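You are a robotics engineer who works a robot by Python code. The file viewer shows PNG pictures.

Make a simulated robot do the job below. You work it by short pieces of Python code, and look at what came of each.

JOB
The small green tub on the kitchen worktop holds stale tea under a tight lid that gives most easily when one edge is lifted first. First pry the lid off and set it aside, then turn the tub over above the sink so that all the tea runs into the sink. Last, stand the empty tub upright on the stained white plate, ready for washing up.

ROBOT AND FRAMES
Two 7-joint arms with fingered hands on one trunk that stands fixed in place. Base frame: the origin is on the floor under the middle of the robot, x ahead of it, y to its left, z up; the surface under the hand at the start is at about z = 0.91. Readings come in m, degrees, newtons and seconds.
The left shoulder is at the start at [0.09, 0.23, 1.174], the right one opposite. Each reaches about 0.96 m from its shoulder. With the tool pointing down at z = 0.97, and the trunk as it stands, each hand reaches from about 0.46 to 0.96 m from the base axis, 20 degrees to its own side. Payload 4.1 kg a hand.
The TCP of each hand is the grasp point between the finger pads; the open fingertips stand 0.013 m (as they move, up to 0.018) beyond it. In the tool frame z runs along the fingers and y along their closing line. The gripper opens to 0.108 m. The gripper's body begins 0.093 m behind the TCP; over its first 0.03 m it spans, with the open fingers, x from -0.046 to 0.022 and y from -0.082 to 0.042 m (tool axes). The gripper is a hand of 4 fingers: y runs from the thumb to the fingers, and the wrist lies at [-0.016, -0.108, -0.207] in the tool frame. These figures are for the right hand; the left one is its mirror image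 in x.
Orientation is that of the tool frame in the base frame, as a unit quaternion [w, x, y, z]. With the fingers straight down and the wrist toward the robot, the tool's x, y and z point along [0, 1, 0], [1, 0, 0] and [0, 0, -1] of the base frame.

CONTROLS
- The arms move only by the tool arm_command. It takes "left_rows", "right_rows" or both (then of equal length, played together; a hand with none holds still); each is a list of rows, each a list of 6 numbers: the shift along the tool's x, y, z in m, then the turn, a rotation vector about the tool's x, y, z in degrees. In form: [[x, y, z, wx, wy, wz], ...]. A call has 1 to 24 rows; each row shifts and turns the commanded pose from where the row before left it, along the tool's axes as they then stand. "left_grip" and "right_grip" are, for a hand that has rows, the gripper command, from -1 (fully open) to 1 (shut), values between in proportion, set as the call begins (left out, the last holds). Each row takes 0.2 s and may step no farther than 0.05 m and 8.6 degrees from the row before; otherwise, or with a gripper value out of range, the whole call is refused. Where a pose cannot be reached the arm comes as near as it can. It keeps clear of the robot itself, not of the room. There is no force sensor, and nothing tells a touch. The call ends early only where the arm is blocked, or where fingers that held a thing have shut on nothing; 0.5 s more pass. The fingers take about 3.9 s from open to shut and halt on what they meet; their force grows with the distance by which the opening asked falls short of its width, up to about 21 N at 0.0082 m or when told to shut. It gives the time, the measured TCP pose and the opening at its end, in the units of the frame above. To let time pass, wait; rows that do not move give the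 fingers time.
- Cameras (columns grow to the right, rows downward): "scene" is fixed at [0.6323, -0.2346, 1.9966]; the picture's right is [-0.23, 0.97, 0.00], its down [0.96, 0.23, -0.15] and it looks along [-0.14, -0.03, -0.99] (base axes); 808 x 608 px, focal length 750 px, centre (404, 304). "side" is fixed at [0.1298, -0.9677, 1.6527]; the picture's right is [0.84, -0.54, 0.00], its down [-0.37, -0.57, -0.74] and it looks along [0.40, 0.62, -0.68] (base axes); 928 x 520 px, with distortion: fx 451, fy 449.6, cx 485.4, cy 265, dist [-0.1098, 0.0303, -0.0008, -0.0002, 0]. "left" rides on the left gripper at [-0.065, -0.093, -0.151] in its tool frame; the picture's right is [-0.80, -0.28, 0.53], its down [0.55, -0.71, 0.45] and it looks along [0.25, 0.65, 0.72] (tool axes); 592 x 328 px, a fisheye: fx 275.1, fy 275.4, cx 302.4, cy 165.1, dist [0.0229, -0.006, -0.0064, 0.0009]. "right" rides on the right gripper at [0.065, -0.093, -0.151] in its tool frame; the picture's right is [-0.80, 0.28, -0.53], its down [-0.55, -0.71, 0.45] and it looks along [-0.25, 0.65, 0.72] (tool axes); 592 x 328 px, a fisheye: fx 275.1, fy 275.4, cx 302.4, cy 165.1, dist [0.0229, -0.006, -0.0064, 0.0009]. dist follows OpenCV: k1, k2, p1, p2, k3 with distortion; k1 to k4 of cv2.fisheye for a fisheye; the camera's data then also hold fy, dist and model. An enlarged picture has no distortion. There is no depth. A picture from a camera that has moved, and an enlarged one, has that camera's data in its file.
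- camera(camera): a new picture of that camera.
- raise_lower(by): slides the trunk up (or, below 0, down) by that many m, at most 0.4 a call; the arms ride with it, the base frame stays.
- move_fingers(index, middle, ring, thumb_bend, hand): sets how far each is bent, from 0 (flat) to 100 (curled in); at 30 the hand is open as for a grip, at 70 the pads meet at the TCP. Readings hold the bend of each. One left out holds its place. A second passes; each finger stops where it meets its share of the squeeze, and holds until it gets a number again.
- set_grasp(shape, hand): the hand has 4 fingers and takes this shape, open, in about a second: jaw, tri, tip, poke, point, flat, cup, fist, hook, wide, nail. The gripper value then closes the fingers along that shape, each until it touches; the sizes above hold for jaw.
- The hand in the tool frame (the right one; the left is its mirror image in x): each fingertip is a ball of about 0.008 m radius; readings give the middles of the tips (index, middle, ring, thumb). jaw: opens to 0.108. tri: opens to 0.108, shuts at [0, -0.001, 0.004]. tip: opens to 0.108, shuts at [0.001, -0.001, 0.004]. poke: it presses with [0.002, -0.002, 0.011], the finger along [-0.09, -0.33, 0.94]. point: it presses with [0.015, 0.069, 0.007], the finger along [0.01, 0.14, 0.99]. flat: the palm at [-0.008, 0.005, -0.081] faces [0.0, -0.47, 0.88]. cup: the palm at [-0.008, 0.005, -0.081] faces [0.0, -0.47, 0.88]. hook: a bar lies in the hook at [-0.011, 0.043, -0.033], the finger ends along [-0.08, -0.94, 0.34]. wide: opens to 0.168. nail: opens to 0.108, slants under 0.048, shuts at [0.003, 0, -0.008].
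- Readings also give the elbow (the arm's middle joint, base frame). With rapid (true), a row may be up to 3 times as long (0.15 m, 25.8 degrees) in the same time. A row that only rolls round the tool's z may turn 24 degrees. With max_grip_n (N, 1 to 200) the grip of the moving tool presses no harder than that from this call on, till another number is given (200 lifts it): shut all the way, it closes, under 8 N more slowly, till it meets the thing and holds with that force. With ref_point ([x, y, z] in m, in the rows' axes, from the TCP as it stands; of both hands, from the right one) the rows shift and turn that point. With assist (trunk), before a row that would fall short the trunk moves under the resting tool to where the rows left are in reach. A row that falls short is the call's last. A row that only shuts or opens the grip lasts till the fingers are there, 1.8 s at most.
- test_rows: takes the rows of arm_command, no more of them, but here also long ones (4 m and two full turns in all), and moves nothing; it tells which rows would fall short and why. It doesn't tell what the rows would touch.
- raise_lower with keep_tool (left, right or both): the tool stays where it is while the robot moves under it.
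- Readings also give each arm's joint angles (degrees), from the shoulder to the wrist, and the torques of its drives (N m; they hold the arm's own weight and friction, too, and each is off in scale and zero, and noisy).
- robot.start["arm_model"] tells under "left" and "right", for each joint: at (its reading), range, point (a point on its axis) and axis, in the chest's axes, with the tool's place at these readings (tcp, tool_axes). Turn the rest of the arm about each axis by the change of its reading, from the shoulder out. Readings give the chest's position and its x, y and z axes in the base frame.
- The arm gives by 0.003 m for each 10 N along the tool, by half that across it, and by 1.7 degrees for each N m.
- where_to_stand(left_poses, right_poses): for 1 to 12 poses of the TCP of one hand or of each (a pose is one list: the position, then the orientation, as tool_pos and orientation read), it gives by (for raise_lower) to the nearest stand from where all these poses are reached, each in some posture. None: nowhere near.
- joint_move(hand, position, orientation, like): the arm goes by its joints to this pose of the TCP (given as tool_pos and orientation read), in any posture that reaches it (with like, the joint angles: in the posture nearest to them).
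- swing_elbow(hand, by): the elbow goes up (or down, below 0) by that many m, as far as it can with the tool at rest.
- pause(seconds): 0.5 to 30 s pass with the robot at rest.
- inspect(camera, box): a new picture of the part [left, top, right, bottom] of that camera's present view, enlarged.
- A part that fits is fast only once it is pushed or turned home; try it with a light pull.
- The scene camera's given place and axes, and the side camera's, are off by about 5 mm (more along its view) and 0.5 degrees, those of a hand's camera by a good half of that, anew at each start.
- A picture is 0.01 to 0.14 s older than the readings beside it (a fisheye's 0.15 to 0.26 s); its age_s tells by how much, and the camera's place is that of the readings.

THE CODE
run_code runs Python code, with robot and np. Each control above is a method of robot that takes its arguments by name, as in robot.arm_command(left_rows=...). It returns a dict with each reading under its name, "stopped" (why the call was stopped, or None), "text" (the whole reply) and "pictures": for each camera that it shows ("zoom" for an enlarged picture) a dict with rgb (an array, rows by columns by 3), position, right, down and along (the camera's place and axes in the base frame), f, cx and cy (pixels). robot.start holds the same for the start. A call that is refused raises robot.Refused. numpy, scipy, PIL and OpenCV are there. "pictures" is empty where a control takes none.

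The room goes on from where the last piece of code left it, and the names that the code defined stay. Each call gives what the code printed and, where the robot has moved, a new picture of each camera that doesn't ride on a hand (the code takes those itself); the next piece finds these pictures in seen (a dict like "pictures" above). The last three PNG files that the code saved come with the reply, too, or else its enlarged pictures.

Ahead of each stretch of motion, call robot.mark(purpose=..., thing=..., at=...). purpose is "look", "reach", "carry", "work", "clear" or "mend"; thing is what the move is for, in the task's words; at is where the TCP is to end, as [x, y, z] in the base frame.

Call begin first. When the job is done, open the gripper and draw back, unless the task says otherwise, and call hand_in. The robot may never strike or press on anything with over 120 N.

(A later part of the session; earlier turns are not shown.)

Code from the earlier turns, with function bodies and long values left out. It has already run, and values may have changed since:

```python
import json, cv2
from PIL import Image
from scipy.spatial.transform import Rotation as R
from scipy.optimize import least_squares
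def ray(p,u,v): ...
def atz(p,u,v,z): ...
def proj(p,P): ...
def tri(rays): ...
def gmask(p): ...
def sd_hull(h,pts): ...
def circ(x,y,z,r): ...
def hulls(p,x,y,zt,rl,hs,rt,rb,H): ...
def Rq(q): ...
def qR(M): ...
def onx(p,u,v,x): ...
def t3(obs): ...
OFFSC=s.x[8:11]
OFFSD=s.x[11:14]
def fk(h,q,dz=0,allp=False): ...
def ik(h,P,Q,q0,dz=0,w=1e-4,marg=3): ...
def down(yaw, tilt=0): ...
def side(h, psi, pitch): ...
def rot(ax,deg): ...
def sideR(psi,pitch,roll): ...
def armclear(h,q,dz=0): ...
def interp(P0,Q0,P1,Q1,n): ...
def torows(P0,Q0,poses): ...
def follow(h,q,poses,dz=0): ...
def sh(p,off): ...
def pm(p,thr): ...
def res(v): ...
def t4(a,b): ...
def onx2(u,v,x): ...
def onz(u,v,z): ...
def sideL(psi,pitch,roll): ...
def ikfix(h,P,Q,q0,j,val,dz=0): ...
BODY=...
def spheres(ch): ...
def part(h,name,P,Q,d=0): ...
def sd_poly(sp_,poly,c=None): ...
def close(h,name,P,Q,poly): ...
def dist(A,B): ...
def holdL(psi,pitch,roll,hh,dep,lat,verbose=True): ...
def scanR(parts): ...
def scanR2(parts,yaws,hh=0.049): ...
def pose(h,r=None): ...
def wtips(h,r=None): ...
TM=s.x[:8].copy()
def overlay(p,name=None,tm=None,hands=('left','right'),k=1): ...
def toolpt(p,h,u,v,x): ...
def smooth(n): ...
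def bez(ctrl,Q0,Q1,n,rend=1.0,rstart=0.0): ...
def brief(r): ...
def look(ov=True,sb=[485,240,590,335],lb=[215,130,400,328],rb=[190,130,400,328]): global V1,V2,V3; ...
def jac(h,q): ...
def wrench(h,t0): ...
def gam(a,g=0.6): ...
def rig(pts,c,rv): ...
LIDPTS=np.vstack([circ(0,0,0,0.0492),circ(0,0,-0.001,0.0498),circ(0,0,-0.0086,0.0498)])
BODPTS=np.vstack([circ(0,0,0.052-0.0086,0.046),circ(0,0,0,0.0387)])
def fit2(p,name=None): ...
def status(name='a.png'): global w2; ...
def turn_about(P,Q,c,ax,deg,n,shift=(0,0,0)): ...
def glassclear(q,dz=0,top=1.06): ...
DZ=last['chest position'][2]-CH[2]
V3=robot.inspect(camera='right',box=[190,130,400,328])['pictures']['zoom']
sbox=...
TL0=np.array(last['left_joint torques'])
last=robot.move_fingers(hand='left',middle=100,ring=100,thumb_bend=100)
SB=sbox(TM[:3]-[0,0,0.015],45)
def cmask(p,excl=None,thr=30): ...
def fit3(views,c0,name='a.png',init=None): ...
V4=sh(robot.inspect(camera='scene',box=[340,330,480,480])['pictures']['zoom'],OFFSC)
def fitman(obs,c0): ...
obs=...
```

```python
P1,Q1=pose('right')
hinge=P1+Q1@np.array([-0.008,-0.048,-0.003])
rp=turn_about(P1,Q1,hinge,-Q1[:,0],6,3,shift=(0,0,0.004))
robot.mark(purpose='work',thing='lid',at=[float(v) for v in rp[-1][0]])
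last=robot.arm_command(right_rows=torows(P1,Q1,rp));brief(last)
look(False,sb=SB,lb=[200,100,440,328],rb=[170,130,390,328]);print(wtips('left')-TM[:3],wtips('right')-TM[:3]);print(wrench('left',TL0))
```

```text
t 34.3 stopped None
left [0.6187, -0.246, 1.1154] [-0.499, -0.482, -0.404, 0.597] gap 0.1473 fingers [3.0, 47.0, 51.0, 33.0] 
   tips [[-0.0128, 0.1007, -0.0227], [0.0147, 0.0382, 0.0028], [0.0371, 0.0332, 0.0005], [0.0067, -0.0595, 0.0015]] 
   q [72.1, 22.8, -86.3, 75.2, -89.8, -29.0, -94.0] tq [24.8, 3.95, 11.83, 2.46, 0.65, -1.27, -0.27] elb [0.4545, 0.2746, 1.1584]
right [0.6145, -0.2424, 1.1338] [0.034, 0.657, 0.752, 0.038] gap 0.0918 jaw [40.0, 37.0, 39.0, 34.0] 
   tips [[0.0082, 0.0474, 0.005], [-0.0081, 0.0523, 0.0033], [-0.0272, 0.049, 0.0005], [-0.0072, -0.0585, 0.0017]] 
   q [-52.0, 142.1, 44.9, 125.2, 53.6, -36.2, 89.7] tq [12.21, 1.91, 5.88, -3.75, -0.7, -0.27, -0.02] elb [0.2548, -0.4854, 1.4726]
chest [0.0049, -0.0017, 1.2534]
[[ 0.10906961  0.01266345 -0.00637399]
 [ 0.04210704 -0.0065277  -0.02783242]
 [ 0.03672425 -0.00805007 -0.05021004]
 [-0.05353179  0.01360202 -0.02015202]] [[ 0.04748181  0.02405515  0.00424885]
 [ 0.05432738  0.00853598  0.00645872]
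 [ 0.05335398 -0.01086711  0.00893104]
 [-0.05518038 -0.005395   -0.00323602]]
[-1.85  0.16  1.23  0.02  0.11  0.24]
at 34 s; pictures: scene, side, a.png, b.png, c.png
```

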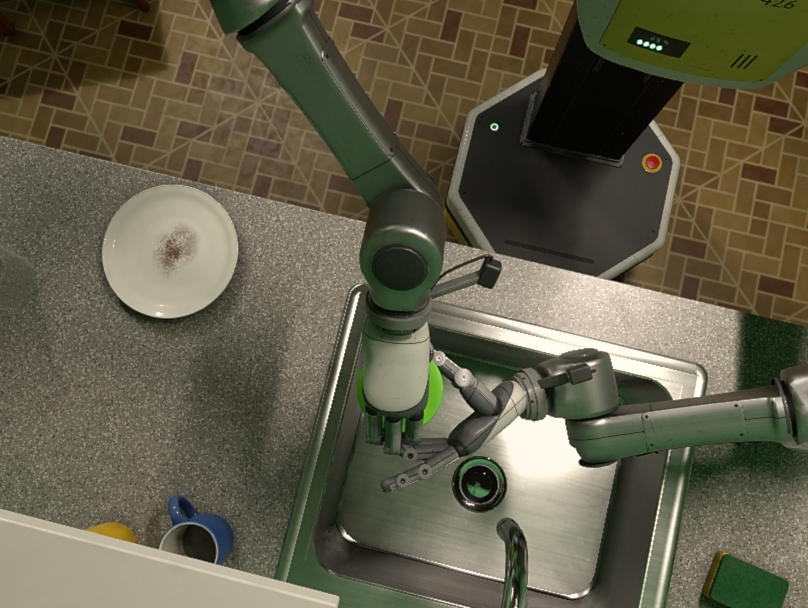

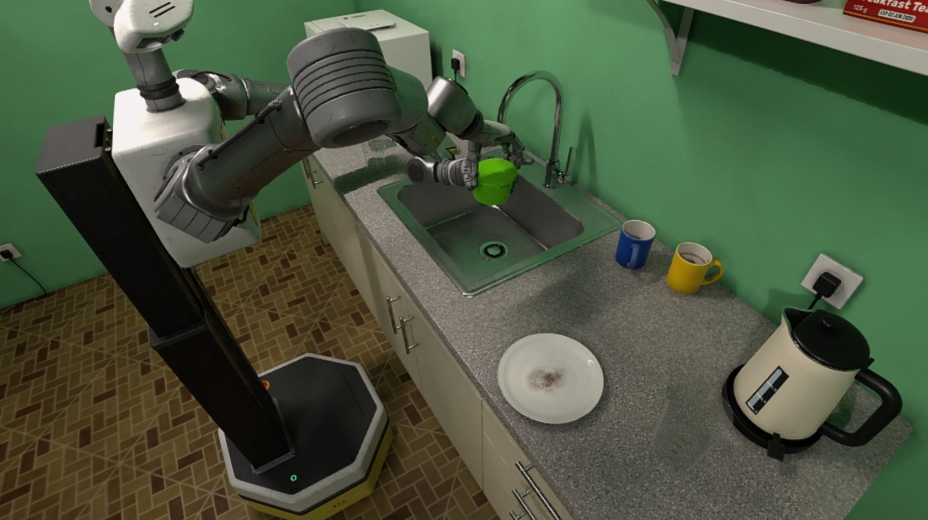

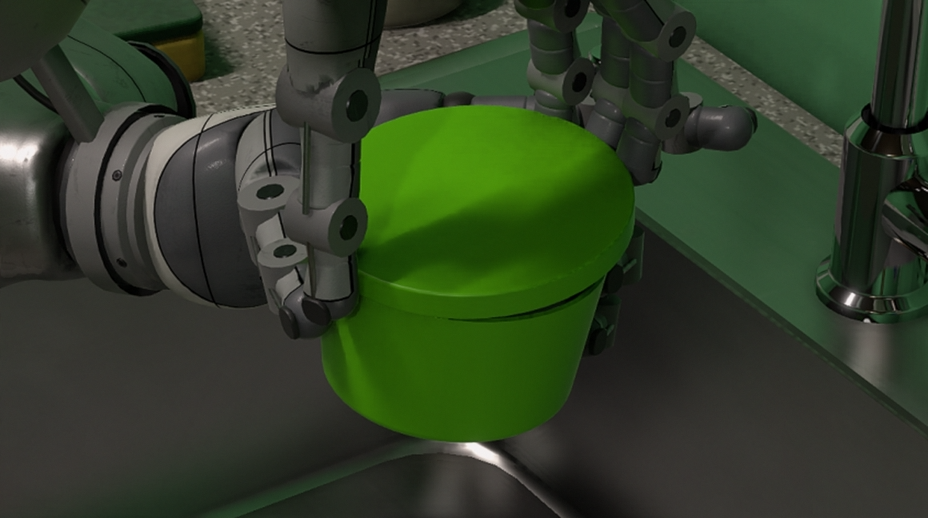

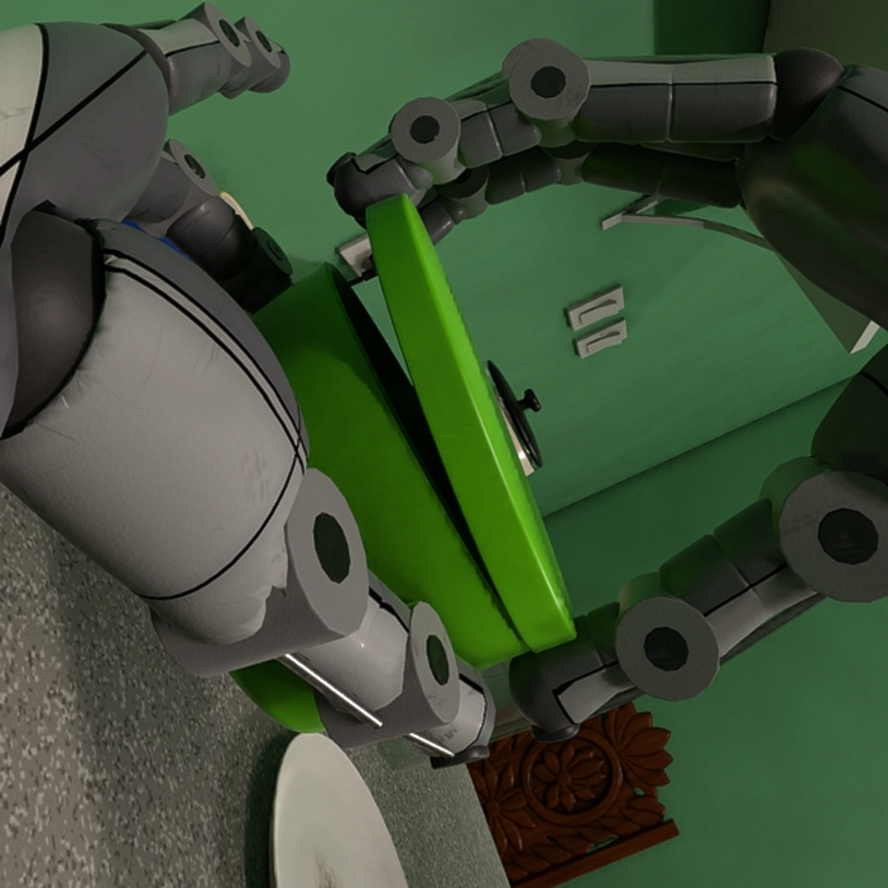

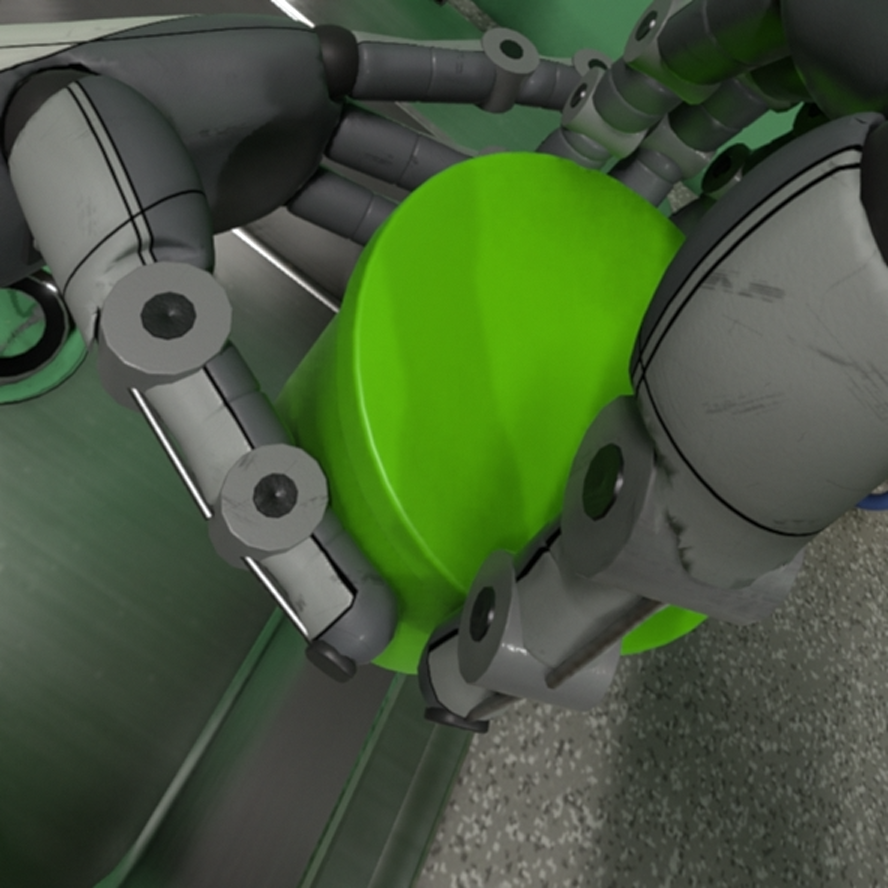

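```python
P1,Q1=pose('right')
for xy in[(0.60,-0.46),(0.56,-0.45),(0.48,-0.445),(0.68,-0.56)]:
  for yaw in(-15,8,25):
    Qe=down(yaw);Pe=np.r_[xy,0.926]+Qe[:,0]*0.008
    rp=bez([P1,P1+[0,0,0.09],P1+[0,-0.08,0.06],Pe+[0,0,0.22],Pe+[0,0,0.08],Pe],Q1,Qe,16,0.7,0.05)
    t=robot.test_rows(right_rows=torows(P1,Q1,rp))['text'];print(xy,yaw,t.split('right fingertips')[0][:260])
```

```text
(0.6, -0.46) -15 right hand would fall short: row 15, 16 (row 15: joint 1, 2 at its end (1 is at the shoulder); short by 0.004 m and 0.0 degrees; another posture of the arm reaches the last pose; with assist the robot looks for a place from which the rows are in reach)

(0.6, -0.46) 8 right hand would fall short: row 14, 15, 16 (row 14: joint 1 at its end (1 is at the shoulder); short by 0.022 m and 0.0 degrees; another posture of the arm reaches the last pose; with assist the robot looks for a place from which the rows are in reach)

(0.6, -0.46) 25 right hand would fall short: row 15, 16 (row 15: joint 1, 5 at its end (1 is at the shoulder); short by 0.018 m and 0.0 degrees; another posture of the arm reaches the last pose; with assist the robot looks for a place from which the rows are in reach)

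(0.56, -0.45) -15 every row is in reach

(0.56, -0.45) 8 right hand would fall short: row 15, 16 (row 15: joint 1 at its end (1 is at the shoulder); short by 0.019 m and 0.0 degrees; another posture of the arm reaches the last pose; with assist the robot looks for a place from which the rows are in reach)

(0.56, -0.45) 25 right hand would fall short: row 14, 15, 16 (row 14: joint 1 at its end (1 is at the shoulder); short by 0.013 m and 0.0 degrees; another posture of the arm reaches the last pose; with assist the robot looks for a place from which the rows are in reach)

(0.48, -0.445) -15 every row is in reach

(0.48, -0.445) 8 every row is in reach

(0.48, -0.445) 25 right hand would fall short: row 15, 16 (row 15: joint 1 at its end (1 is at the shoulder); short by 0.016 m and 0.0 degrees; another posture of the arm reaches the last pose; with assist the robot looks for a place from which the rows are in reach)

(0.68, -0.56) -15 right hand would fall short: row 13, 14, 15, 16 (row 13: joint 1, 2 at its end (1 is at the shoulder); short by 0.025 m and 0.0 degrees; another posture of the arm reaches the last pose; with assist the robot looks for a place from which the rows are in reach)
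(0.68, -0.56) 8 right hand would fall short: row 12, 13, 14, 15, 16 (row 12: joint 1, 2 at its end (1 is at the shoulder); short by 0.009 m and 0.0 degrees; another posture of the arm reaches the last pose; with assist the robot looks for a place from which the rows are in re
(0.68, -0.56) 25 right hand would fall short: row 11, 12, 13, 14, 15, 16 (row 11: joint 1, 2, 5 at its end (1 is at the shoulder); short by 0.007 m and 0.0 degrees; another posture of the arm reaches the last pose; with assist the robot looks for a place from which the rows ar
at 34 s; pictures: scene, side
```

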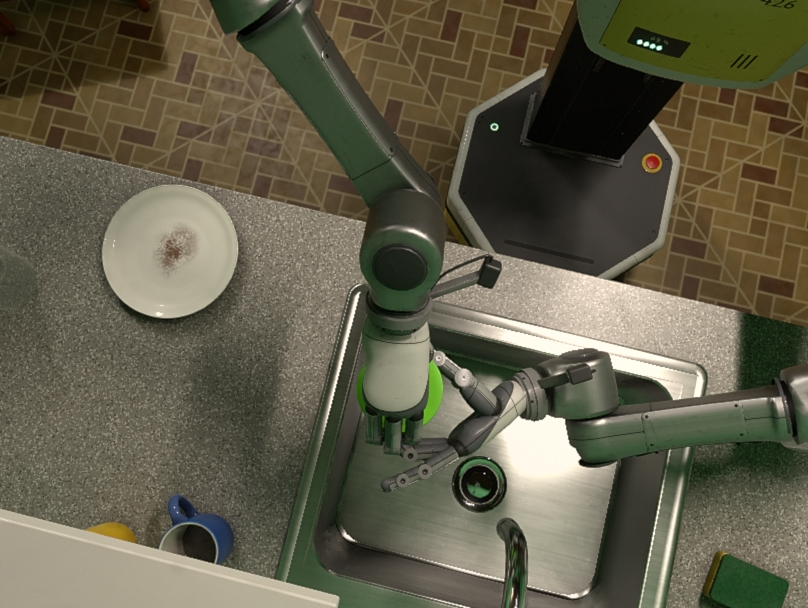

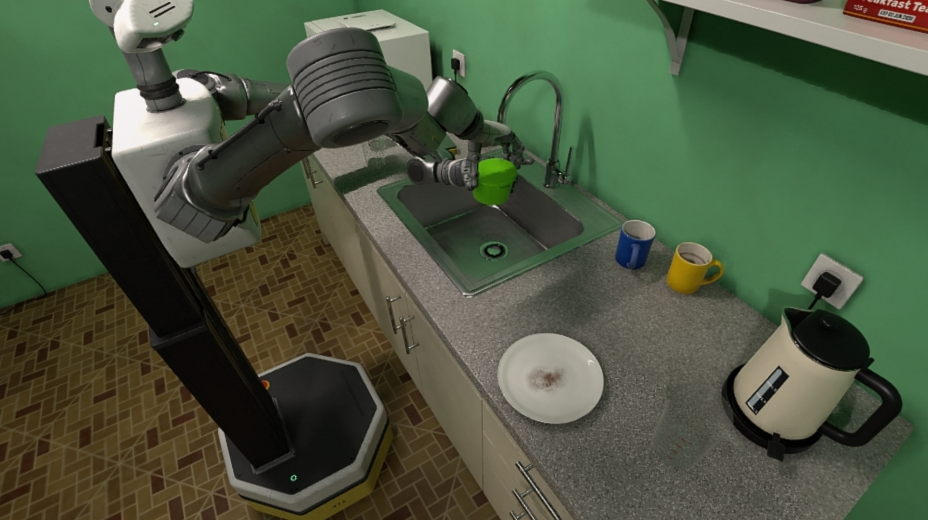

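```python
LIDXY=np.array([0.505,-0.447]);Qe=down(-12);Pe=np.r_[LIDXY,0.926]+Qe[:,0]*0.008
rp=bez([P1,P1+[0,0,0.09],P1+[0,-0.06,0.06],Pe+[0,0,0.22],Pe+[0,0,0.06],Pe],Q1,Qe,16,0.7,0.05)
print([ (p[0]-P1).round(3) for p in rp[:6]])
rr_=torows(P1,Q1,rp);print(max(np.linalg.norm(x[:3]) for x in rr_))
t=robot.test_rows(right_rows=rr_+[[0,0,0.006,0,0,0]])['text'];print(t[:250])
if 'every row' in t:
    robot.mark(purpose='carry',thing='lid',at=[float(v) for v in Pe])
    last=robot.arm_command(right_rows=rr_);brief(last);print(Pe,wtips('right'))
    Image.fromarray(gam(robot.inspect(camera='side',box=sbox(np.r_[LIDXY,0.93],50))['pictures']['zoom']['rgb'],.8)).save('a.png')
    VS=sh(robot.inspect(camera='scene',box=[330,320,490,480])['pictures']['zoom'],OFFSC);Image.fromarray(gam(VS['rgb'],.8)).save('b.png')
```

```text
[array([-0.   , -0.001,  0.015]), array([-0.001, -0.004,  0.03 ]), array([-0.002, -0.012,  0.042]), array([-0.007, -0.024,  0.049]), array([-0.014, -0.042,  0.05 ]), array([-0.025, -0.065,  0.043])]
0.04066174327108611
every row is in reach
right fingertips at the last pose, as now bent (base frame): [[0.557, -0.44, 0.916], [0.557, -0.459, 0.916], [0.55, -0.476, 0.919], [0.449, -0.434, 0.918]]
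t 38.8 stopped None
left [0.6184, -0.2458, 1.1156] [-0.499, -0.482, -0.403, 0.596] gap 0.1474 fingers [3.0, 47.0, 51.0, 33.0] 
   tips [[-0.0128, 0.1007, -0.0227], [0.0147, 0.0382, 0.0028], [0.0371, 0.0332, 0.0005], [0.0067, -0.0595, 0.0015]] 
   q [72.1, 22.8, -86.3, 75.2, -90.0, -29.1, -93.8] tq [25.13, 4.47, 12.16, 2.09, 0.79, -1.14, -0.19] elb [0.4576, 0.2731, 1.1584]
right [0.5086, -0.4382, 0.9259] [0.0, 0.776, 0.631, -0.001] gap 0.0917 jaw [40.0, 37.0, 40.0, 34.0] 
   tips [[0.0082, 0.0474, 0.005], [-0.0081, 0.0523, 0.0033], [-0.0272, 0.049, 0.0005], [-0.0067, -0.0579, 0.0026]] 
   q [-65.7, 135.3, 13.5, 120.3, -0.6, -30.1, 137.6] tq [10.56, 1.32, 3.2, 0.19, -0.02, -0.7, 0.08] elb [0.2345, -0.5393, 1.4092]
chest [0.0057, -0.003, 1.2535]
[ 0.50666329 -0.43917482  0.926     ] [[ 0.5566683  -0.43984575  0.92082749]
 [ 0.55814364 -0.45680034  0.92254659]
 [ 0.55102199 -0.47482232  0.92538038]
 [ 0.45054653 -0.43295392  0.92338345]]
at 39 s; pictures: scene, side, a.png, b.png
```

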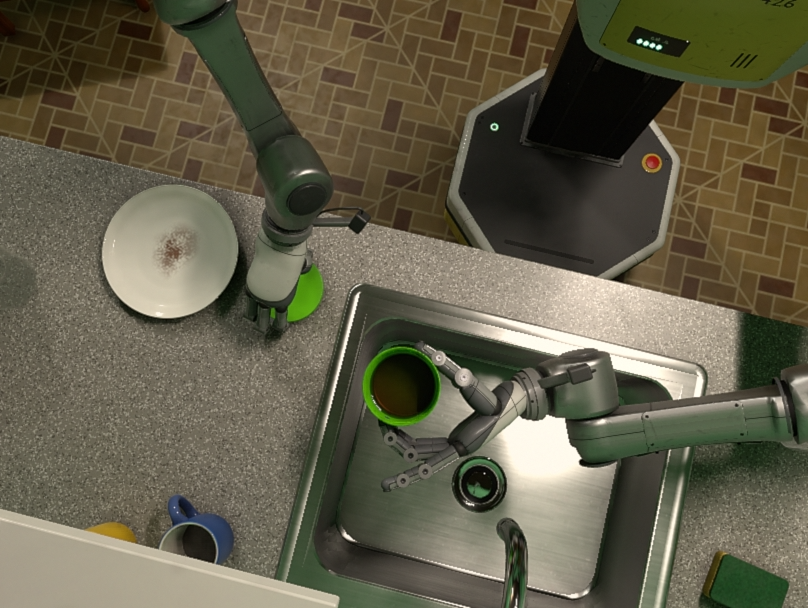

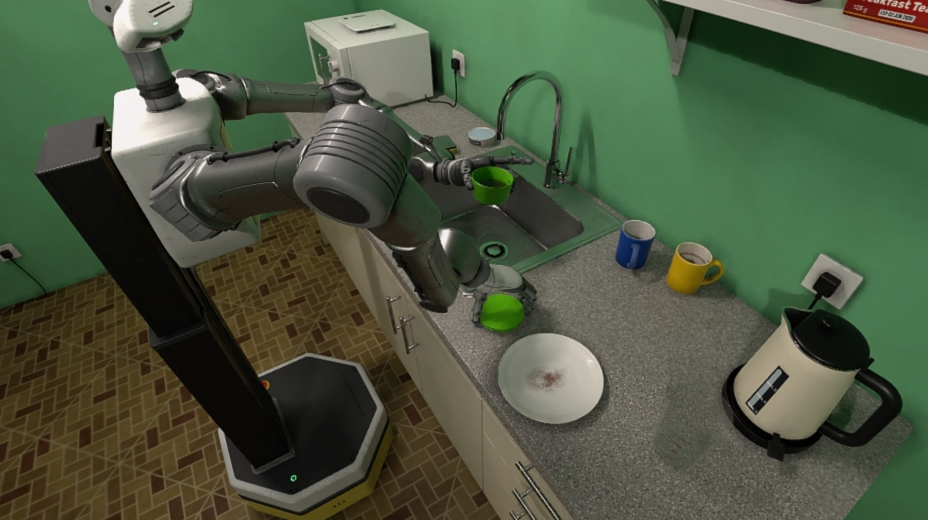

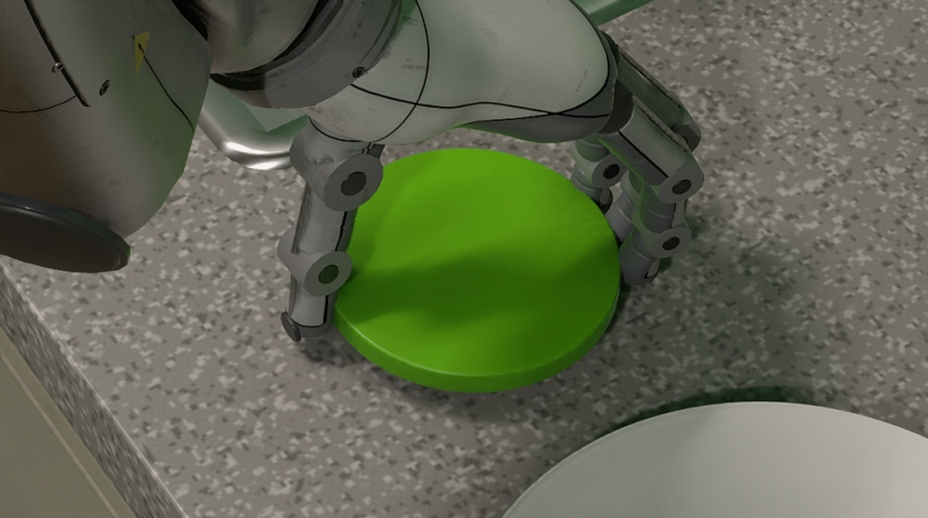

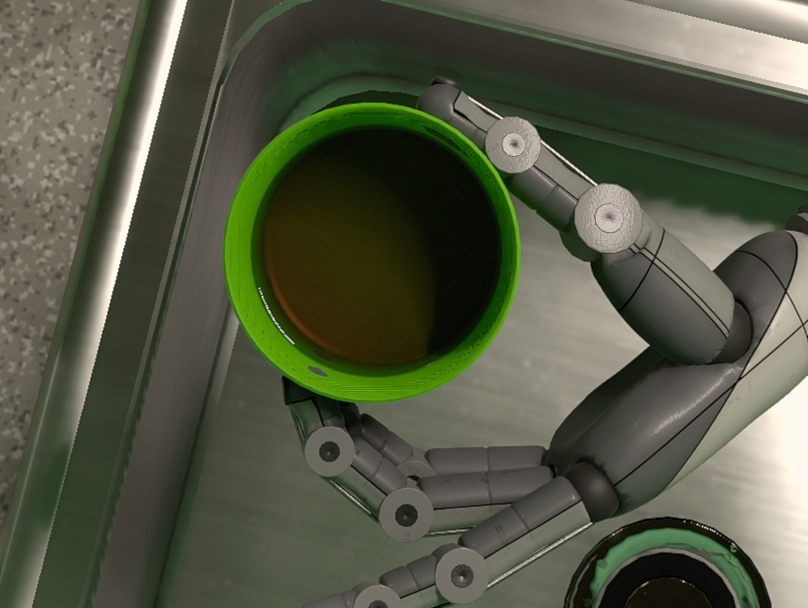

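```python
last=robot.arm_command(right_rows=[[0,0,0.002,0,0,0]])
robot.mark(purpose='clear',thing='lid',at=[0.51,-0.44,0.99])
last=robot.arm_command(right_rows=[[0,0,0,0,0,0]],right_grip=-1);brief(last)
Image.fromarray(gam(robot.inspect(camera='side',box=sbox(np.r_[LIDXY,0.93],50))['pictures']['zoom']['rgb'],.8)).save('a.png')
Image.fromarray(gam(robot.inspect(camera='right',box=[170,130,390,328])['pictures']['zoom']['rgb'],.8)).save('b.png')
V1=sh(robot.inspect(camera='side',box=SB)['pictures']['zoom'],OFFSD);Image.fromarray(gam(V1['rgb'],.8)).save('c.png')
```

```text
t 40.9 stopped None
left [0.6184, -0.2458, 1.1156] [-0.499, -0.482, -0.403, 0.596] gap 0.1474 fingers [3.0, 47.0, 51.0, 33.0] 
   tips [[-0.0128, 0.1007, -0.0227], [0.0147, 0.0382, 0.0028], [0.0371, 0.0332, 0.0005], [0.0067, -0.0595, 0.0015]] 
   q [72.1, 22.8, -86.3, 75.2, -90.0, -29.1, -93.8] tq [25.34, 4.39, 12.1, 1.98, 0.79, -1.14, -0.28] elb [0.4576, 0.2731, 1.1584]
right [0.5076, -0.4406, 0.9241] [0.0, 0.776, 0.631, -0.001] gap 0.1043 jaw [30.0, 30.0, 30.0, 33.0] 
   tips [[0.0083, 0.0612, 0.004], [-0.0093, 0.062, 0.0043], [-0.0267, 0.0613, 0.0018], [-0.0072, -0.0611, 0.0018]] 
   q [-65.5, 135.9, 12.8, 120.0, -1.7, -29.9, 139.1] tq [10.18, 2.45, 3.71, -0.81, -0.12, -0.72, 0.03] elb [0.2365, -0.537, 1.412]
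chest [0.0057, -0.003, 1.2534]
at 41 s; pictures: scene, side, a.png, b.png, c.png
```

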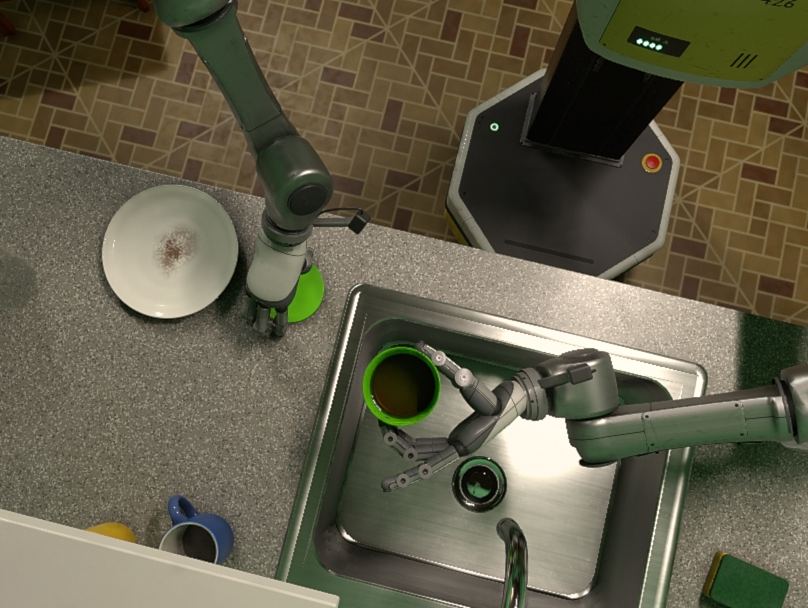

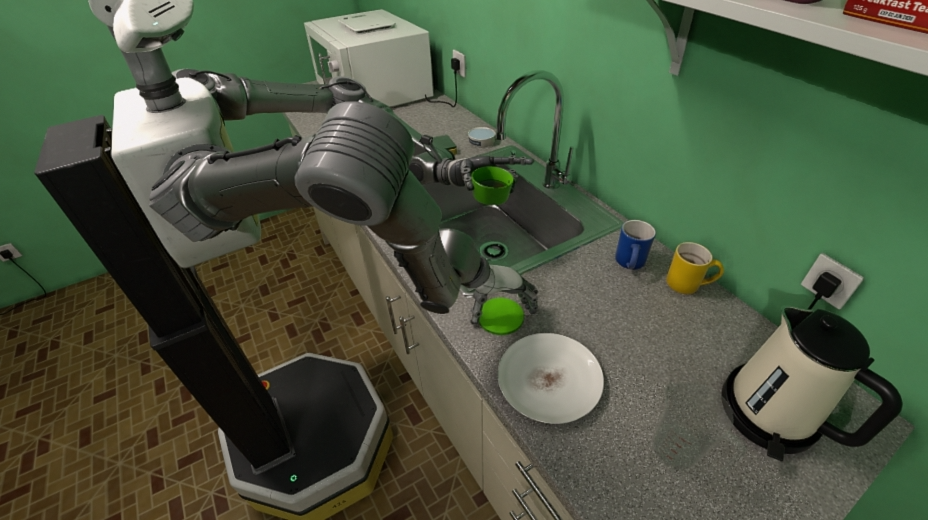

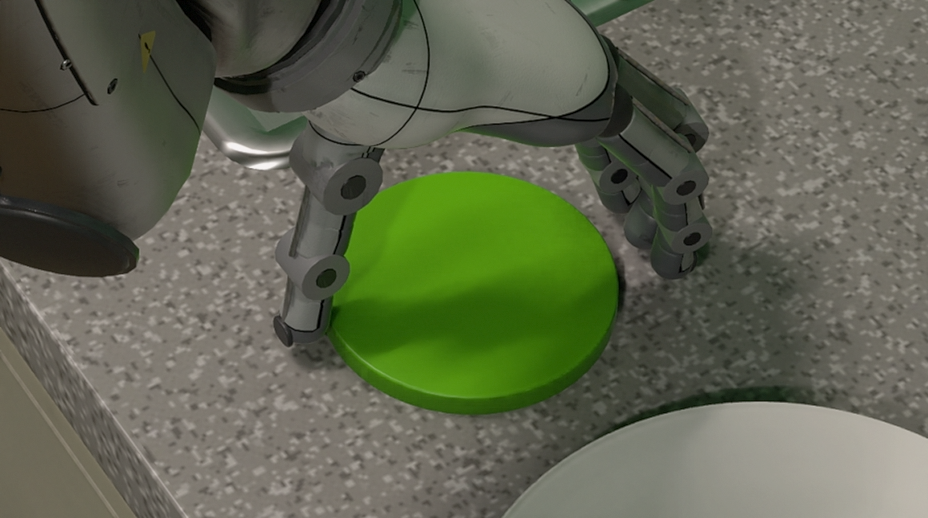

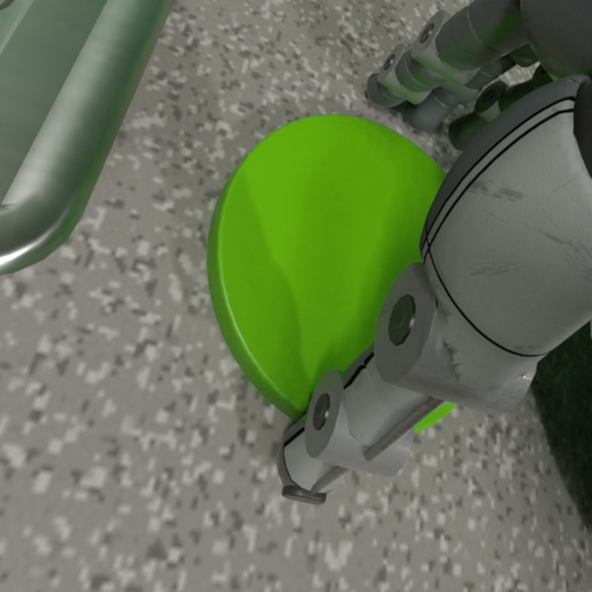

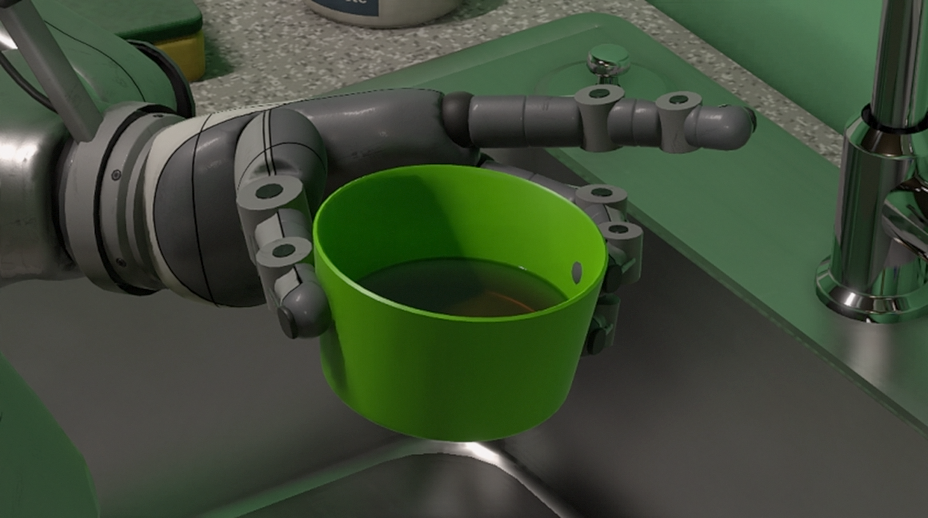

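```python
def fitbody(obs,c0,rv0=(0,0)):
    def mod(v):
        return rig(circ(0,0,0,v[5]),c0+v[:3],v[3:5]*10),rig(np.vstack([circ(0,0,0,v[5]),circ(0,0,-v[6],0.0387)]),c0+v[:3],v[3:5]*10)
    def res(v):
        l,b=mod(v);o=[[(v[5]-0.047)/0.0007,(v[6]-0.0505)/0.001]]
        for i,(p,k,cl,cb) in enumerate(obs):
            q=sh(p,v[7+3*i:10+3*i])
            if len(cl):o.append(sd_hull(proj(q,l),np.array(cl)/k))
            if len(cb):o.append(sd_hull(proj(q,b),np.array(cb)/k))
            o.append(v[7+3*i:10+3*i]/0.0015)
        return np.concatenate(o)
    x0=np.zeros(7+3*len(obs));x0[3:5]=rv0;x0[5:7]=[0.047,0.0505]
    f=least_squares(res,x0,x_scale=0.001)
    print('rim centre',(c0+f.x[:3]).round(4),'tilt',np.degrees(f.x[3:5]*10).round(1),'r,h',f.x[5:7].round(4),(f.x[7:]*1e3).round(1),np.std(f.fun).round(2))
    return c0+f.x[:3],R.from_rotvec([*(f.x[3:5]*10),0]).as_matrix()
RC,RT=fitbody([(V1,1,[(313,232),(330,198),(380,172),(445,164),(510,173),(570,202),(605,245),(590,288),(540,315),(480,322),(410,311),(350,284)],[(597,300),(587,340),(576,385),(562,410),(520,433),(465,441),(410,432),(360,408),(330,378),(320,345)]),
 (VS,1,[(370,102),(265,146),(223,250),(267,358),(375,402),(478,358),(520,255),(478,148)],[])],TM[:3].copy())
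P0,Q0=pose('left');print('in hand',Q0.T@(RC-P0),Q0.T@RT[:,2])
CT=Q0.T@(RC-P0);QUP=RT.T@Q0     # rim centre in left tool; hand orientation with tub upright
ax=np.array([np.cos(np.radians(-60)),np.sin(np.radians(-60)),0]);tipdir=np.cross(ax,[0,0,1.]);print(tipdir)
LIP=CT+QUP.T@tipdir*0.047
TAP=np.array([[0.738,-0.094,z,0.016] for z in np.linspace(1.105,1.17,5)]+[[0.833-0.095*np.cos(a),-0.094,1.165+0.095*np.sin(a),0.014] for a in np.linspace(0,np.pi,12)])
def lefthand(P,Q):
    return np.vstack([part('left','middle',P,Q,0.02),part('left','ring',P,Q,0.02),part('left','thumb',P,Q,0)]+[part('left',k,P,Q) for k in BODY])
def pourpath(LT):
    angs=[-3,1,7,14,21,28,34,40,46,52,58,64,70,76,83,91,99,107,115,123,131,139,147,155,163,170,175]
    lip0=P0+Q0@LIP;o=[]
    for i,a in enumerate(angs):
        Q=rot(ax,a)@QUP
        t=min(1,(i+1)/7);t=0.35*t+0.65*(3*t*t-2*t**3)
        if i<3: Q=R.from_rotvec(R.from_matrix(Q0@(rot(ax,-5.2)@QUP).T).as_rotvec()*(2-i)/3).as_matrix()@Q
        lip=lip0+(LT-lip0)*t
        if a>83: lip=LT-tipdir*0.047*(np.cos(np.radians(83))-np.cos(np.radians(a)))*0.8+[0,0,0.02*(a-83)/92]
        o.append((lip-Q@LIP,Q))
    return o
pp=pourpath(np.array([0.615,-0.225,1.035]))
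ol=follow('left',np.array(last['left_joint angles']),pp,DZ)
for i in range(0,len(pp),2):
    A=lefthand(*pp[i]);a=armclear('left',ol[i][0],DZ)
    print(i,(pp[i][0]+pp[i][1]@CT).round(3),'tap',round(dist(np.vstack([A,[[*a['j56'],0.06]]]),TAP),3),'low',round((A[:,2]-A[:,3]).min(),3),ol[i][0].round(),round(ol[i][1],3),a['j56'],'glass',glassclear(ol[i][0],DZ),[float(glassclear(ikfix('left',*pp[i],ol[i][0],2,j3,DZ)[0],DZ)) for j3 in(-80,-65,-50)])
```

```text
rim centre [ 0.6107 -0.2545  1.1261] tilt [1.8 4.2] r,h [0.0457 0.0476] [ 1.4  1.7  0.  -1.4 -1.7 -0. ] 1.88
in hand [-0.00822784 -0.00607205  0.01193586] [-0.97102846  0.07749649  0.22604872]
[-0.8660254 -0.5        0.       ]
0 [ 0.615 -0.25   1.119] tap 0.069 low 1.002 [ 73.  22. -88.  72. -94. -31. -90.] 0.0 [0.612 0.002 1.04 ] glass 0.04 [0.021, 0.006, 0.021]
2 [ 0.629 -0.233  1.096] tap 0.048 low 0.979 [  74.   22.  -92.   66. -102.  -37.  -86.] 0.0 [0.636 0.022 1.03 ] glass 0.044 [0.019, 0.004, 0.016]
4 [ 0.643 -0.215  1.073] tap 0.028 low 0.975 [  77.   23.  -96.   62. -109.  -40.  -88.] 0.0 [0.662 0.046 1.039] glass 0.054 [0.023, 0.003, 0.002]
6 [ 0.649 -0.206  1.061] tap 0.015 low 0.984 [  79.   24.  -97.   61. -113.  -40.  -95.] 0.0 [0.675 0.058 1.055] glass 0.067 [0.032, 0.007, -0.003]
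8 [ 0.643 -0.209  1.069] tap 0.01 low 1.012 [  82.   26.  -97.   65. -115.  -36. -104.] 0.0 [0.673 0.054 1.086] glass 0.088 [0.052, 0.021, 0.005]
10 [ 0.637 -0.213  1.075] tap 0.02 low 1.024 [  84.   28.  -96.   69. -116.  -32. -114.] 0.0 [0.667 0.048 1.115] glass 0.108 [0.07, 0.038, 0.016]
12 [ 0.629 -0.217  1.079] tap 0.038 low 1.029 [  86.   29.  -94.   73. -116.  -27. -125.] 0.0 [0.656 0.04  1.141] glass 0.124 [0.088, 0.054, 0.029]
14 [ 0.62  -0.222  1.082] tap 0.062 low 1.034 [  86.   30.  -91.   78. -117.  -20. -138.] 0.0 [0.64  0.028 1.164] glass 0.133 [0.105, 0.069, 0.039]
16 [ 0.618 -0.223  1.085] tap 0.085 low 1.044 [  86.   31.  -86.   82. -120.  -10. -153.] 0.0 [0.623 0.017 1.19 ] glass 0.136 [0.122, 0.089, 0.019]
18 [ 0.616 -0.225  1.085] tap 0.098 low 1.052 [  82.   31.  -78.   87. -127.    2. -165.] 0.0 [0.599 0.003 1.21 ] glass 0.117 [0.122, 0.072, 0.033]
20 [ 0.614 -0.226  1.081] tap 0.115 low 1.059 [  81.   30.  -72.   93. -141.   14. -169.] 0.0 [ 0.567 -0.015  1.226] glass 0.105 [0.153, 0.081, 0.046]
22 [ 0.612 -0.227  1.075] tap 0.113 low 1.064 [  82.   28.  -74.   98. -155.   23. -169.] 0.0 [ 0.529 -0.037  1.232] glass 0.112 [0.148, 0.089, 0.059]
24 [ 0.611 -0.227  1.066] tap 0.115 low 1.047 [  89.   26.  -81.  101. -161.   30. -169.] 0.001 [ 0.497 -0.065  1.235] glass 0.153 [0.136, 0.121, 0.106]
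26 [ 0.611 -0.227  1.059] tap 0.118 low 1.031 [  97.   23.  -89.  101. -161.   35. -169.] 0.002 [ 0.475 -0.092  1.237] glass 0.203 [0.179, 0.164, 0.149]
at 41 s; pictures: none, as the robot has not moved
```

```python
ANGS=[-2,2,8,15,22,28,34,40,46,52,58,64,70,76,83,91,99,107,115,123,131,139,147,155,162,168,172]
def pourpath(LT,yaw=0,axh=-60,yaw2=0,lift=0.02):
    ax=np.array([np.cos(np.radians(axh)),np.sin(np.radians(axh)),0]);td=np.cross(ax,[0,0,1.]);LIP=CT+QUP.T@td*0.046
    lip0=P0+Q0@LIP;o=[]
    for i,a in enumerate(ANGS):
        Q=rot(ax,a)@QUP
        t=min(1,(i+1)/7);t=0.35*t+0.65*(3*t*t-2*t**3)
        if i<3: Q=R.from_rotvec(R.from_matrix(Q0@(rot(ax,-4)@QUP).T).as_rotvec()*(2-i)/3).as_matrix()@Q
        Y=rot([0,0,1],yaw*t+yaw2*max(0,a-83)/89);Q=Y@Q
        lip=lip0+(LT-lip0)*t
        if a>83: lip=LT-Y@td*0.046*(np.cos(np.radians(83))-np.cos(np.radians(a)))*1.0+[0,0,lift*(a-83)/89]
        o.append((lip-Q@LIP,Q))
    return o
def evalp(pp,verbose=False):
    ol=follow('left',np.array(last['left_joint angles']),pp,DZ)
    tap=min(dist(np.vstack([lefthand(*p),[[*armclear('left',o[0],DZ)['j56'],0.06]]]),TAP) for p,o in zip(pp,ol))
    low=min((lefthand(*p)[:,2]-lefthand(*p)[:,3]).min() for p in pp)
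    gl=min(glassclear(o[0],DZ) for o in ol)
    gl2=min(glassclear(ikfix('left',*pp[i],ol[i][0],2,ol[i][0][2]+1.3*(i+1),DZ)[0],DZ) for i in range(0,20,2))
    print('  tap',round(tap,3),'low',round(low,3),'glass',gl,gl2,ol[6][0].round(),ol[-1][0].round())
    print('  ',robot.test_rows(left_rows=torows(P0,Q0,[pp[1],pp[3],pp[5]]+pp[6:]))['text'].split('left fingertips')[0][:170].strip())
for cfg in[((0.615,-0.225,1.035),15,-60,0),((0.615,-0.225,1.035),15,-45,0),((0.615,-0.225,1.035),8,-45,0),((0.615,-0.225,1.035),20,-55,0),((0.615,-0.225,1.035),10,-45,-25),((0.615,-0.225,1.035),5,-30,-25)]:
    print(cfg);evalp(pourpath(np.array(cfg[0]),*cfg[1:]))
```

```text
((0.615, -0.225, 1.035), 15, -60, 0)
  tap 0.029 low 0.977 glass 0.007 -0.004 [  67.   28.  -86.   76.  -88.  -31. -135.] [ 146.   -7. -144.   79.  -79.   -6. -169.]
   left hand would fall short: row 21, 22, 23, 24 (row 21: joint 5, 7 at its end (1 is at the shoulder); short by 0.005 m and 4.0 degrees; another posture of the arm reaches
((0.615, -0.225, 1.035), 15, -45, 0)
  tap 0.032 low 0.988 glass 0.013 0.002 [  70.   31.  -92.   84.  -65.  -31. -152.] [ 139.  -15. -124.   80. -124.   56. -115.]
   every row is in reach
((0.615, -0.225, 1.035), 8, -45, 0)
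  tap 0.026 low 0.988 glass 0.03 0.016 [  72.   31.  -88.   77.  -90.  -23. -126.] [ 142.  -15. -127.   86. -133.   52. -106.]
   every row is in reach
((0.615, -0.225, 1.035), 20, -55, 0)
  tap 0.032 low 0.983 glass 0.004 -0.001 [  66.   29.  -88.   83.  -68.  -35. -156.] [ 137.   -9. -123.   93. -148.   57. -104.]
   left hand would fall short: row 18 (row 18: joint 5 at its end (1 is at the shoulder); short by 0.004 m and 8.0 degrees; another posture of the arm reaches the last pose;
((0.615, -0.225, 1.035), 10, -45, -25)
  tap 0.029 low 0.988 glass 0.025 0.007 [  71.   31.  -88.   79.  -82.  -24. -135.] [ 146.   -8. -144.   79.  -79.   -6. -169.]
   left hand would fall short: row 24 (row 24: joint 5, 7 at its end (1 is at the shoulder); short by 0.005 m and 6.0 degrees; another posture of the arm reaches the last po
((0.615, -0.225, 1.035), 5, -30, -25)
  tap 0.029 low 0.994 glass 0.035 0.025 [  76.   33.  -92.   81.  -80.  -18. -128.] [ 146.  -19. -130.   82. -125.   46. -107.]
   every row is in reach
at 41 s; pictures: scene, side
```

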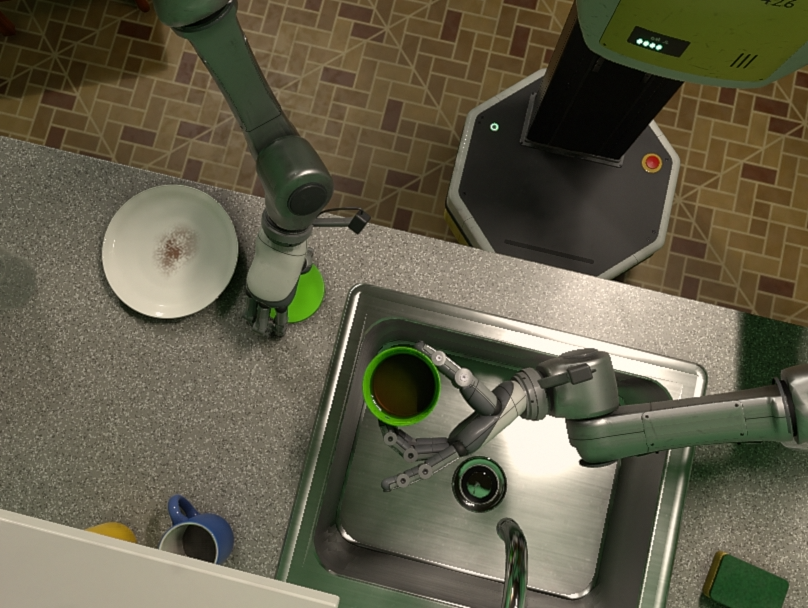

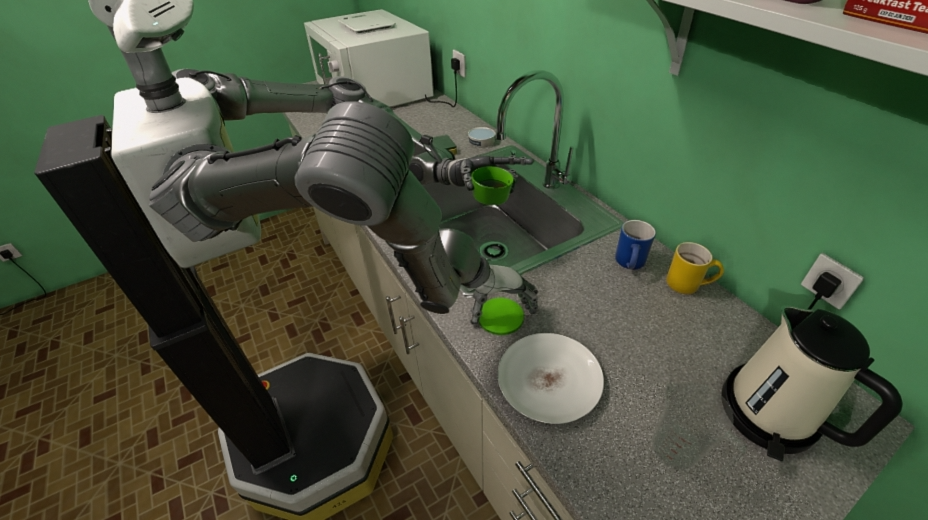

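```python
ANGS=[-1,3,9,16,23,29,35,41,47,53,59,65,71,77,84,92,100,108,116,124,132,140,148,155,161,166]
def pourpath(LT,yaw=0,axh=-60,yaw2=0,end=(0,0,0.02),z1=1.07):
    ax=np.array([np.cos(np.radians(axh)),np.sin(np.radians(axh)),0]);td=np.cross(ax,[0,0,1.]);LIP=CT+QUP.T@td*0.046
    lip0=P0+Q0@LIP;o=[]
    for i,a in enumerate(ANGS):
        Q=rot(ax,a)@QUP
        t=min(1,(i+1)/7);t=0.35*t+0.65*(3*t*t-2*t**3)
        if i<3: Q=R.from_rotvec(R.from_matrix(Q0@(rot(ax,-2)@QUP).T).as_rotvec()*(2-i)/3).as_matrix()@Q
        u=max(0,a-84)/82
        Y=rot([0,0,1],yaw*t+yaw2*u);Q=Y@Q
        lip=lip0+(LT-lip0)*t
        lip[2]=np.interp(i+1,[0,1,7,13],[lip0[2],lip0[2]-0.003,z1,LT[2]])
        if a>84: lip=LT-Y@td*0.046*(np.cos(np.radians(84))-np.cos(np.radians(a)))+np.array(end)*u
        o.append((lip-Q@LIP,Q))
    return o
for cfg in[((0.605,-0.235,1.025),4,-40,0,(0.04,0,0.02)),((0.605,-0.235,1.025),4,-40,-12,(0.04,0,0.02)),((0.60,-0.235,1.025),0,-40,0,(0.05,0,0.02)),((0.60,-0.235,1.025),0,-35,-10,(0.05,0,0.0))]:
    print(cfg);pp=pourpath(np.array(cfg[0]),*cfg[1:]);evalp(pp)
ol=follow('left',np.array(last['left_joint angles']),pp,DZ)
for i in range(1,len(pp),2):
    a=armclear('left',ol[i][0],DZ);print(i,(pp[i][0]+pp[i][1]@CT).round(3),round(dist(lefthand(*pp[i]),TAP),3),ol[i][0].round(),a)
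```

```text
((0.605, -0.235, 1.025), 4, -40, 0, (0.04, 0, 0.02))
  tap 0.027 low 1.005 glass 0.038 0.034 [  78.   32.  -89.   80.  -88.  -18. -123.] [ 136.  -14. -127.   75. -125.   48. -114.]
   every row is in reach
((0.605, -0.235, 1.025), 4, -40, -12, (0.04, 0, 0.02))
  tap 0.027 low 1.005 glass 0.038 0.034 [  78.   32.  -89.   80.  -88.  -18. -123.] [ 132.   -6. -122.   85. -146.   49. -109.]
   every row is in reach
((0.6, -0.235, 1.025), 0, -40, 0, (0.05, 0, 0.02))
  tap 0.026 low 1.005 glass 0.039 0.035 [  83.   32.  -93.   78. -101.  -21. -105.] [ 134.  -10. -125.   78. -133.   48. -113.]
   every row is in reach
((0.6, -0.235, 1.025), 0, -35, -10, (0.05, 0, 0.0))
  tap 0.029 low 1.006 glass 0.039 0.035 [  82.   33.  -93.   80.  -98.  -17. -108.] [ 135.  -15. -129.   76. -130.   45. -109.]
   every row is in reach
1 [ 0.614 -0.242  1.118] 0.062 [ 74.  24. -89.  73. -95. -31. -91.] {'elbow': array([0.46 , 0.278, 1.169]), 'j56': array([0.616, 0.013, 1.046]), 'wrist': array([ 0.557, -0.015,  1.05 ])}
3 [ 0.619 -0.222  1.11 ] 0.041 [ 78.  28. -91.  75. -98. -27. -96.] {'elbow': array([0.464, 0.299, 1.202]), 'j56': array([0.629, 0.04 , 1.077]), 'wrist': array([0.57 , 0.013, 1.072])}
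5 [ 0.622 -0.207  1.101] 0.03 [  81.   32.  -93.   79.  -98.  -21. -103.] {'elbow': array([0.465, 0.315, 1.234]), 'j56': array([0.634, 0.058, 1.111]), 'wrist': array([0.575, 0.031, 1.102])}
7 [ 0.62  -0.207  1.093] 0.032 [  82.   33.  -91.   81.  -95.  -12. -116.] {'elbow': array([0.465, 0.32 , 1.246]), 'j56': array([0.631, 0.055, 1.134]), 'wrist': array([0.571, 0.029, 1.128])}
9 [ 0.616 -0.212  1.084] 0.043 [  91.   32. -103.   84.  -70.  -15. -142.] {'elbow': array([0.47 , 0.3  , 1.296]), 'j56': array([0.617, 0.045, 1.143]), 'wrist': array([0.561, 0.014, 1.154])}
11 [ 0.611 -0.219  1.074] 0.059 [ 104.   28. -118.   87.  -52.  -22. -154.] {'elbow': array([0.465, 0.253, 1.366]), 'j56': array([0.599, 0.028, 1.162]), 'wrist': array([ 0.546, -0.007,  1.174])}
13 [ 0.606 -0.227  1.07 ] 0.081 [ 116.   22. -130.   91.  -39.  -26. -162.] {'elbow': array([0.444, 0.194, 1.426]), 'j56': array([0.579, 0.005, 1.188]), 'wrist': array([ 0.527, -0.034,  1.196])}
15 [ 0.608 -0.231  1.071] 0.104 [ 127.   14. -139.   92.  -30.  -26. -168.] {'elbow': array([0.405, 0.124, 1.475]), 'j56': array([ 0.562, -0.026,  1.225]), 'wrist': array([ 0.511, -0.067,  1.222])}
17 [ 0.618 -0.231  1.069] 0.126 [ 134.    7. -144.   88.  -31.  -20. -169.] {'elbow': array([0.372, 0.074, 1.493]), 'j56': array([ 0.562, -0.06 ,  1.257]), 'wrist': array([ 0.51 , -0.096,  1.24 ])}
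19 [ 0.627 -0.231  1.063] 0.139 [ 136.    3. -144.   81.  -40.   -9. -169.] {'elbow': array([0.357, 0.047, 1.491]), 'j56': array([ 0.567, -0.102,  1.282]), 'wrist': array([ 0.515, -0.127,  1.253])}
21 [ 0.637 -0.231  1.055] 0.13 [ 133.   -0. -122.   82. -132.   35.  -98.] {'elbow': array([0.359, 0.026, 1.466]), 'j56': array([ 0.469, -0.207,  1.258]), 'wrist': array([ 0.466, -0.161,  1.212])}
23 [ 0.647 -0.232  1.044] 0.124 [ 135.   -9. -126.   79. -130.   41. -105.] {'elbow': array([ 0.335, -0.017,  1.445]), 'j56': array([ 0.449, -0.234,  1.221]), 'wrist': array([ 0.451, -0.183,  1.18 ])}
25 [ 0.653 -0.232  1.036] 0.122 [ 135.  -15. -129.   76. -130.   45. -109.] {'elbow': array([ 0.32 , -0.045,  1.421]), 'j56': array([ 0.436, -0.249,  1.187]), 'wrist': array([ 0.442, -0.196,  1.151])}
at 41 s; pictures: scene, side
```

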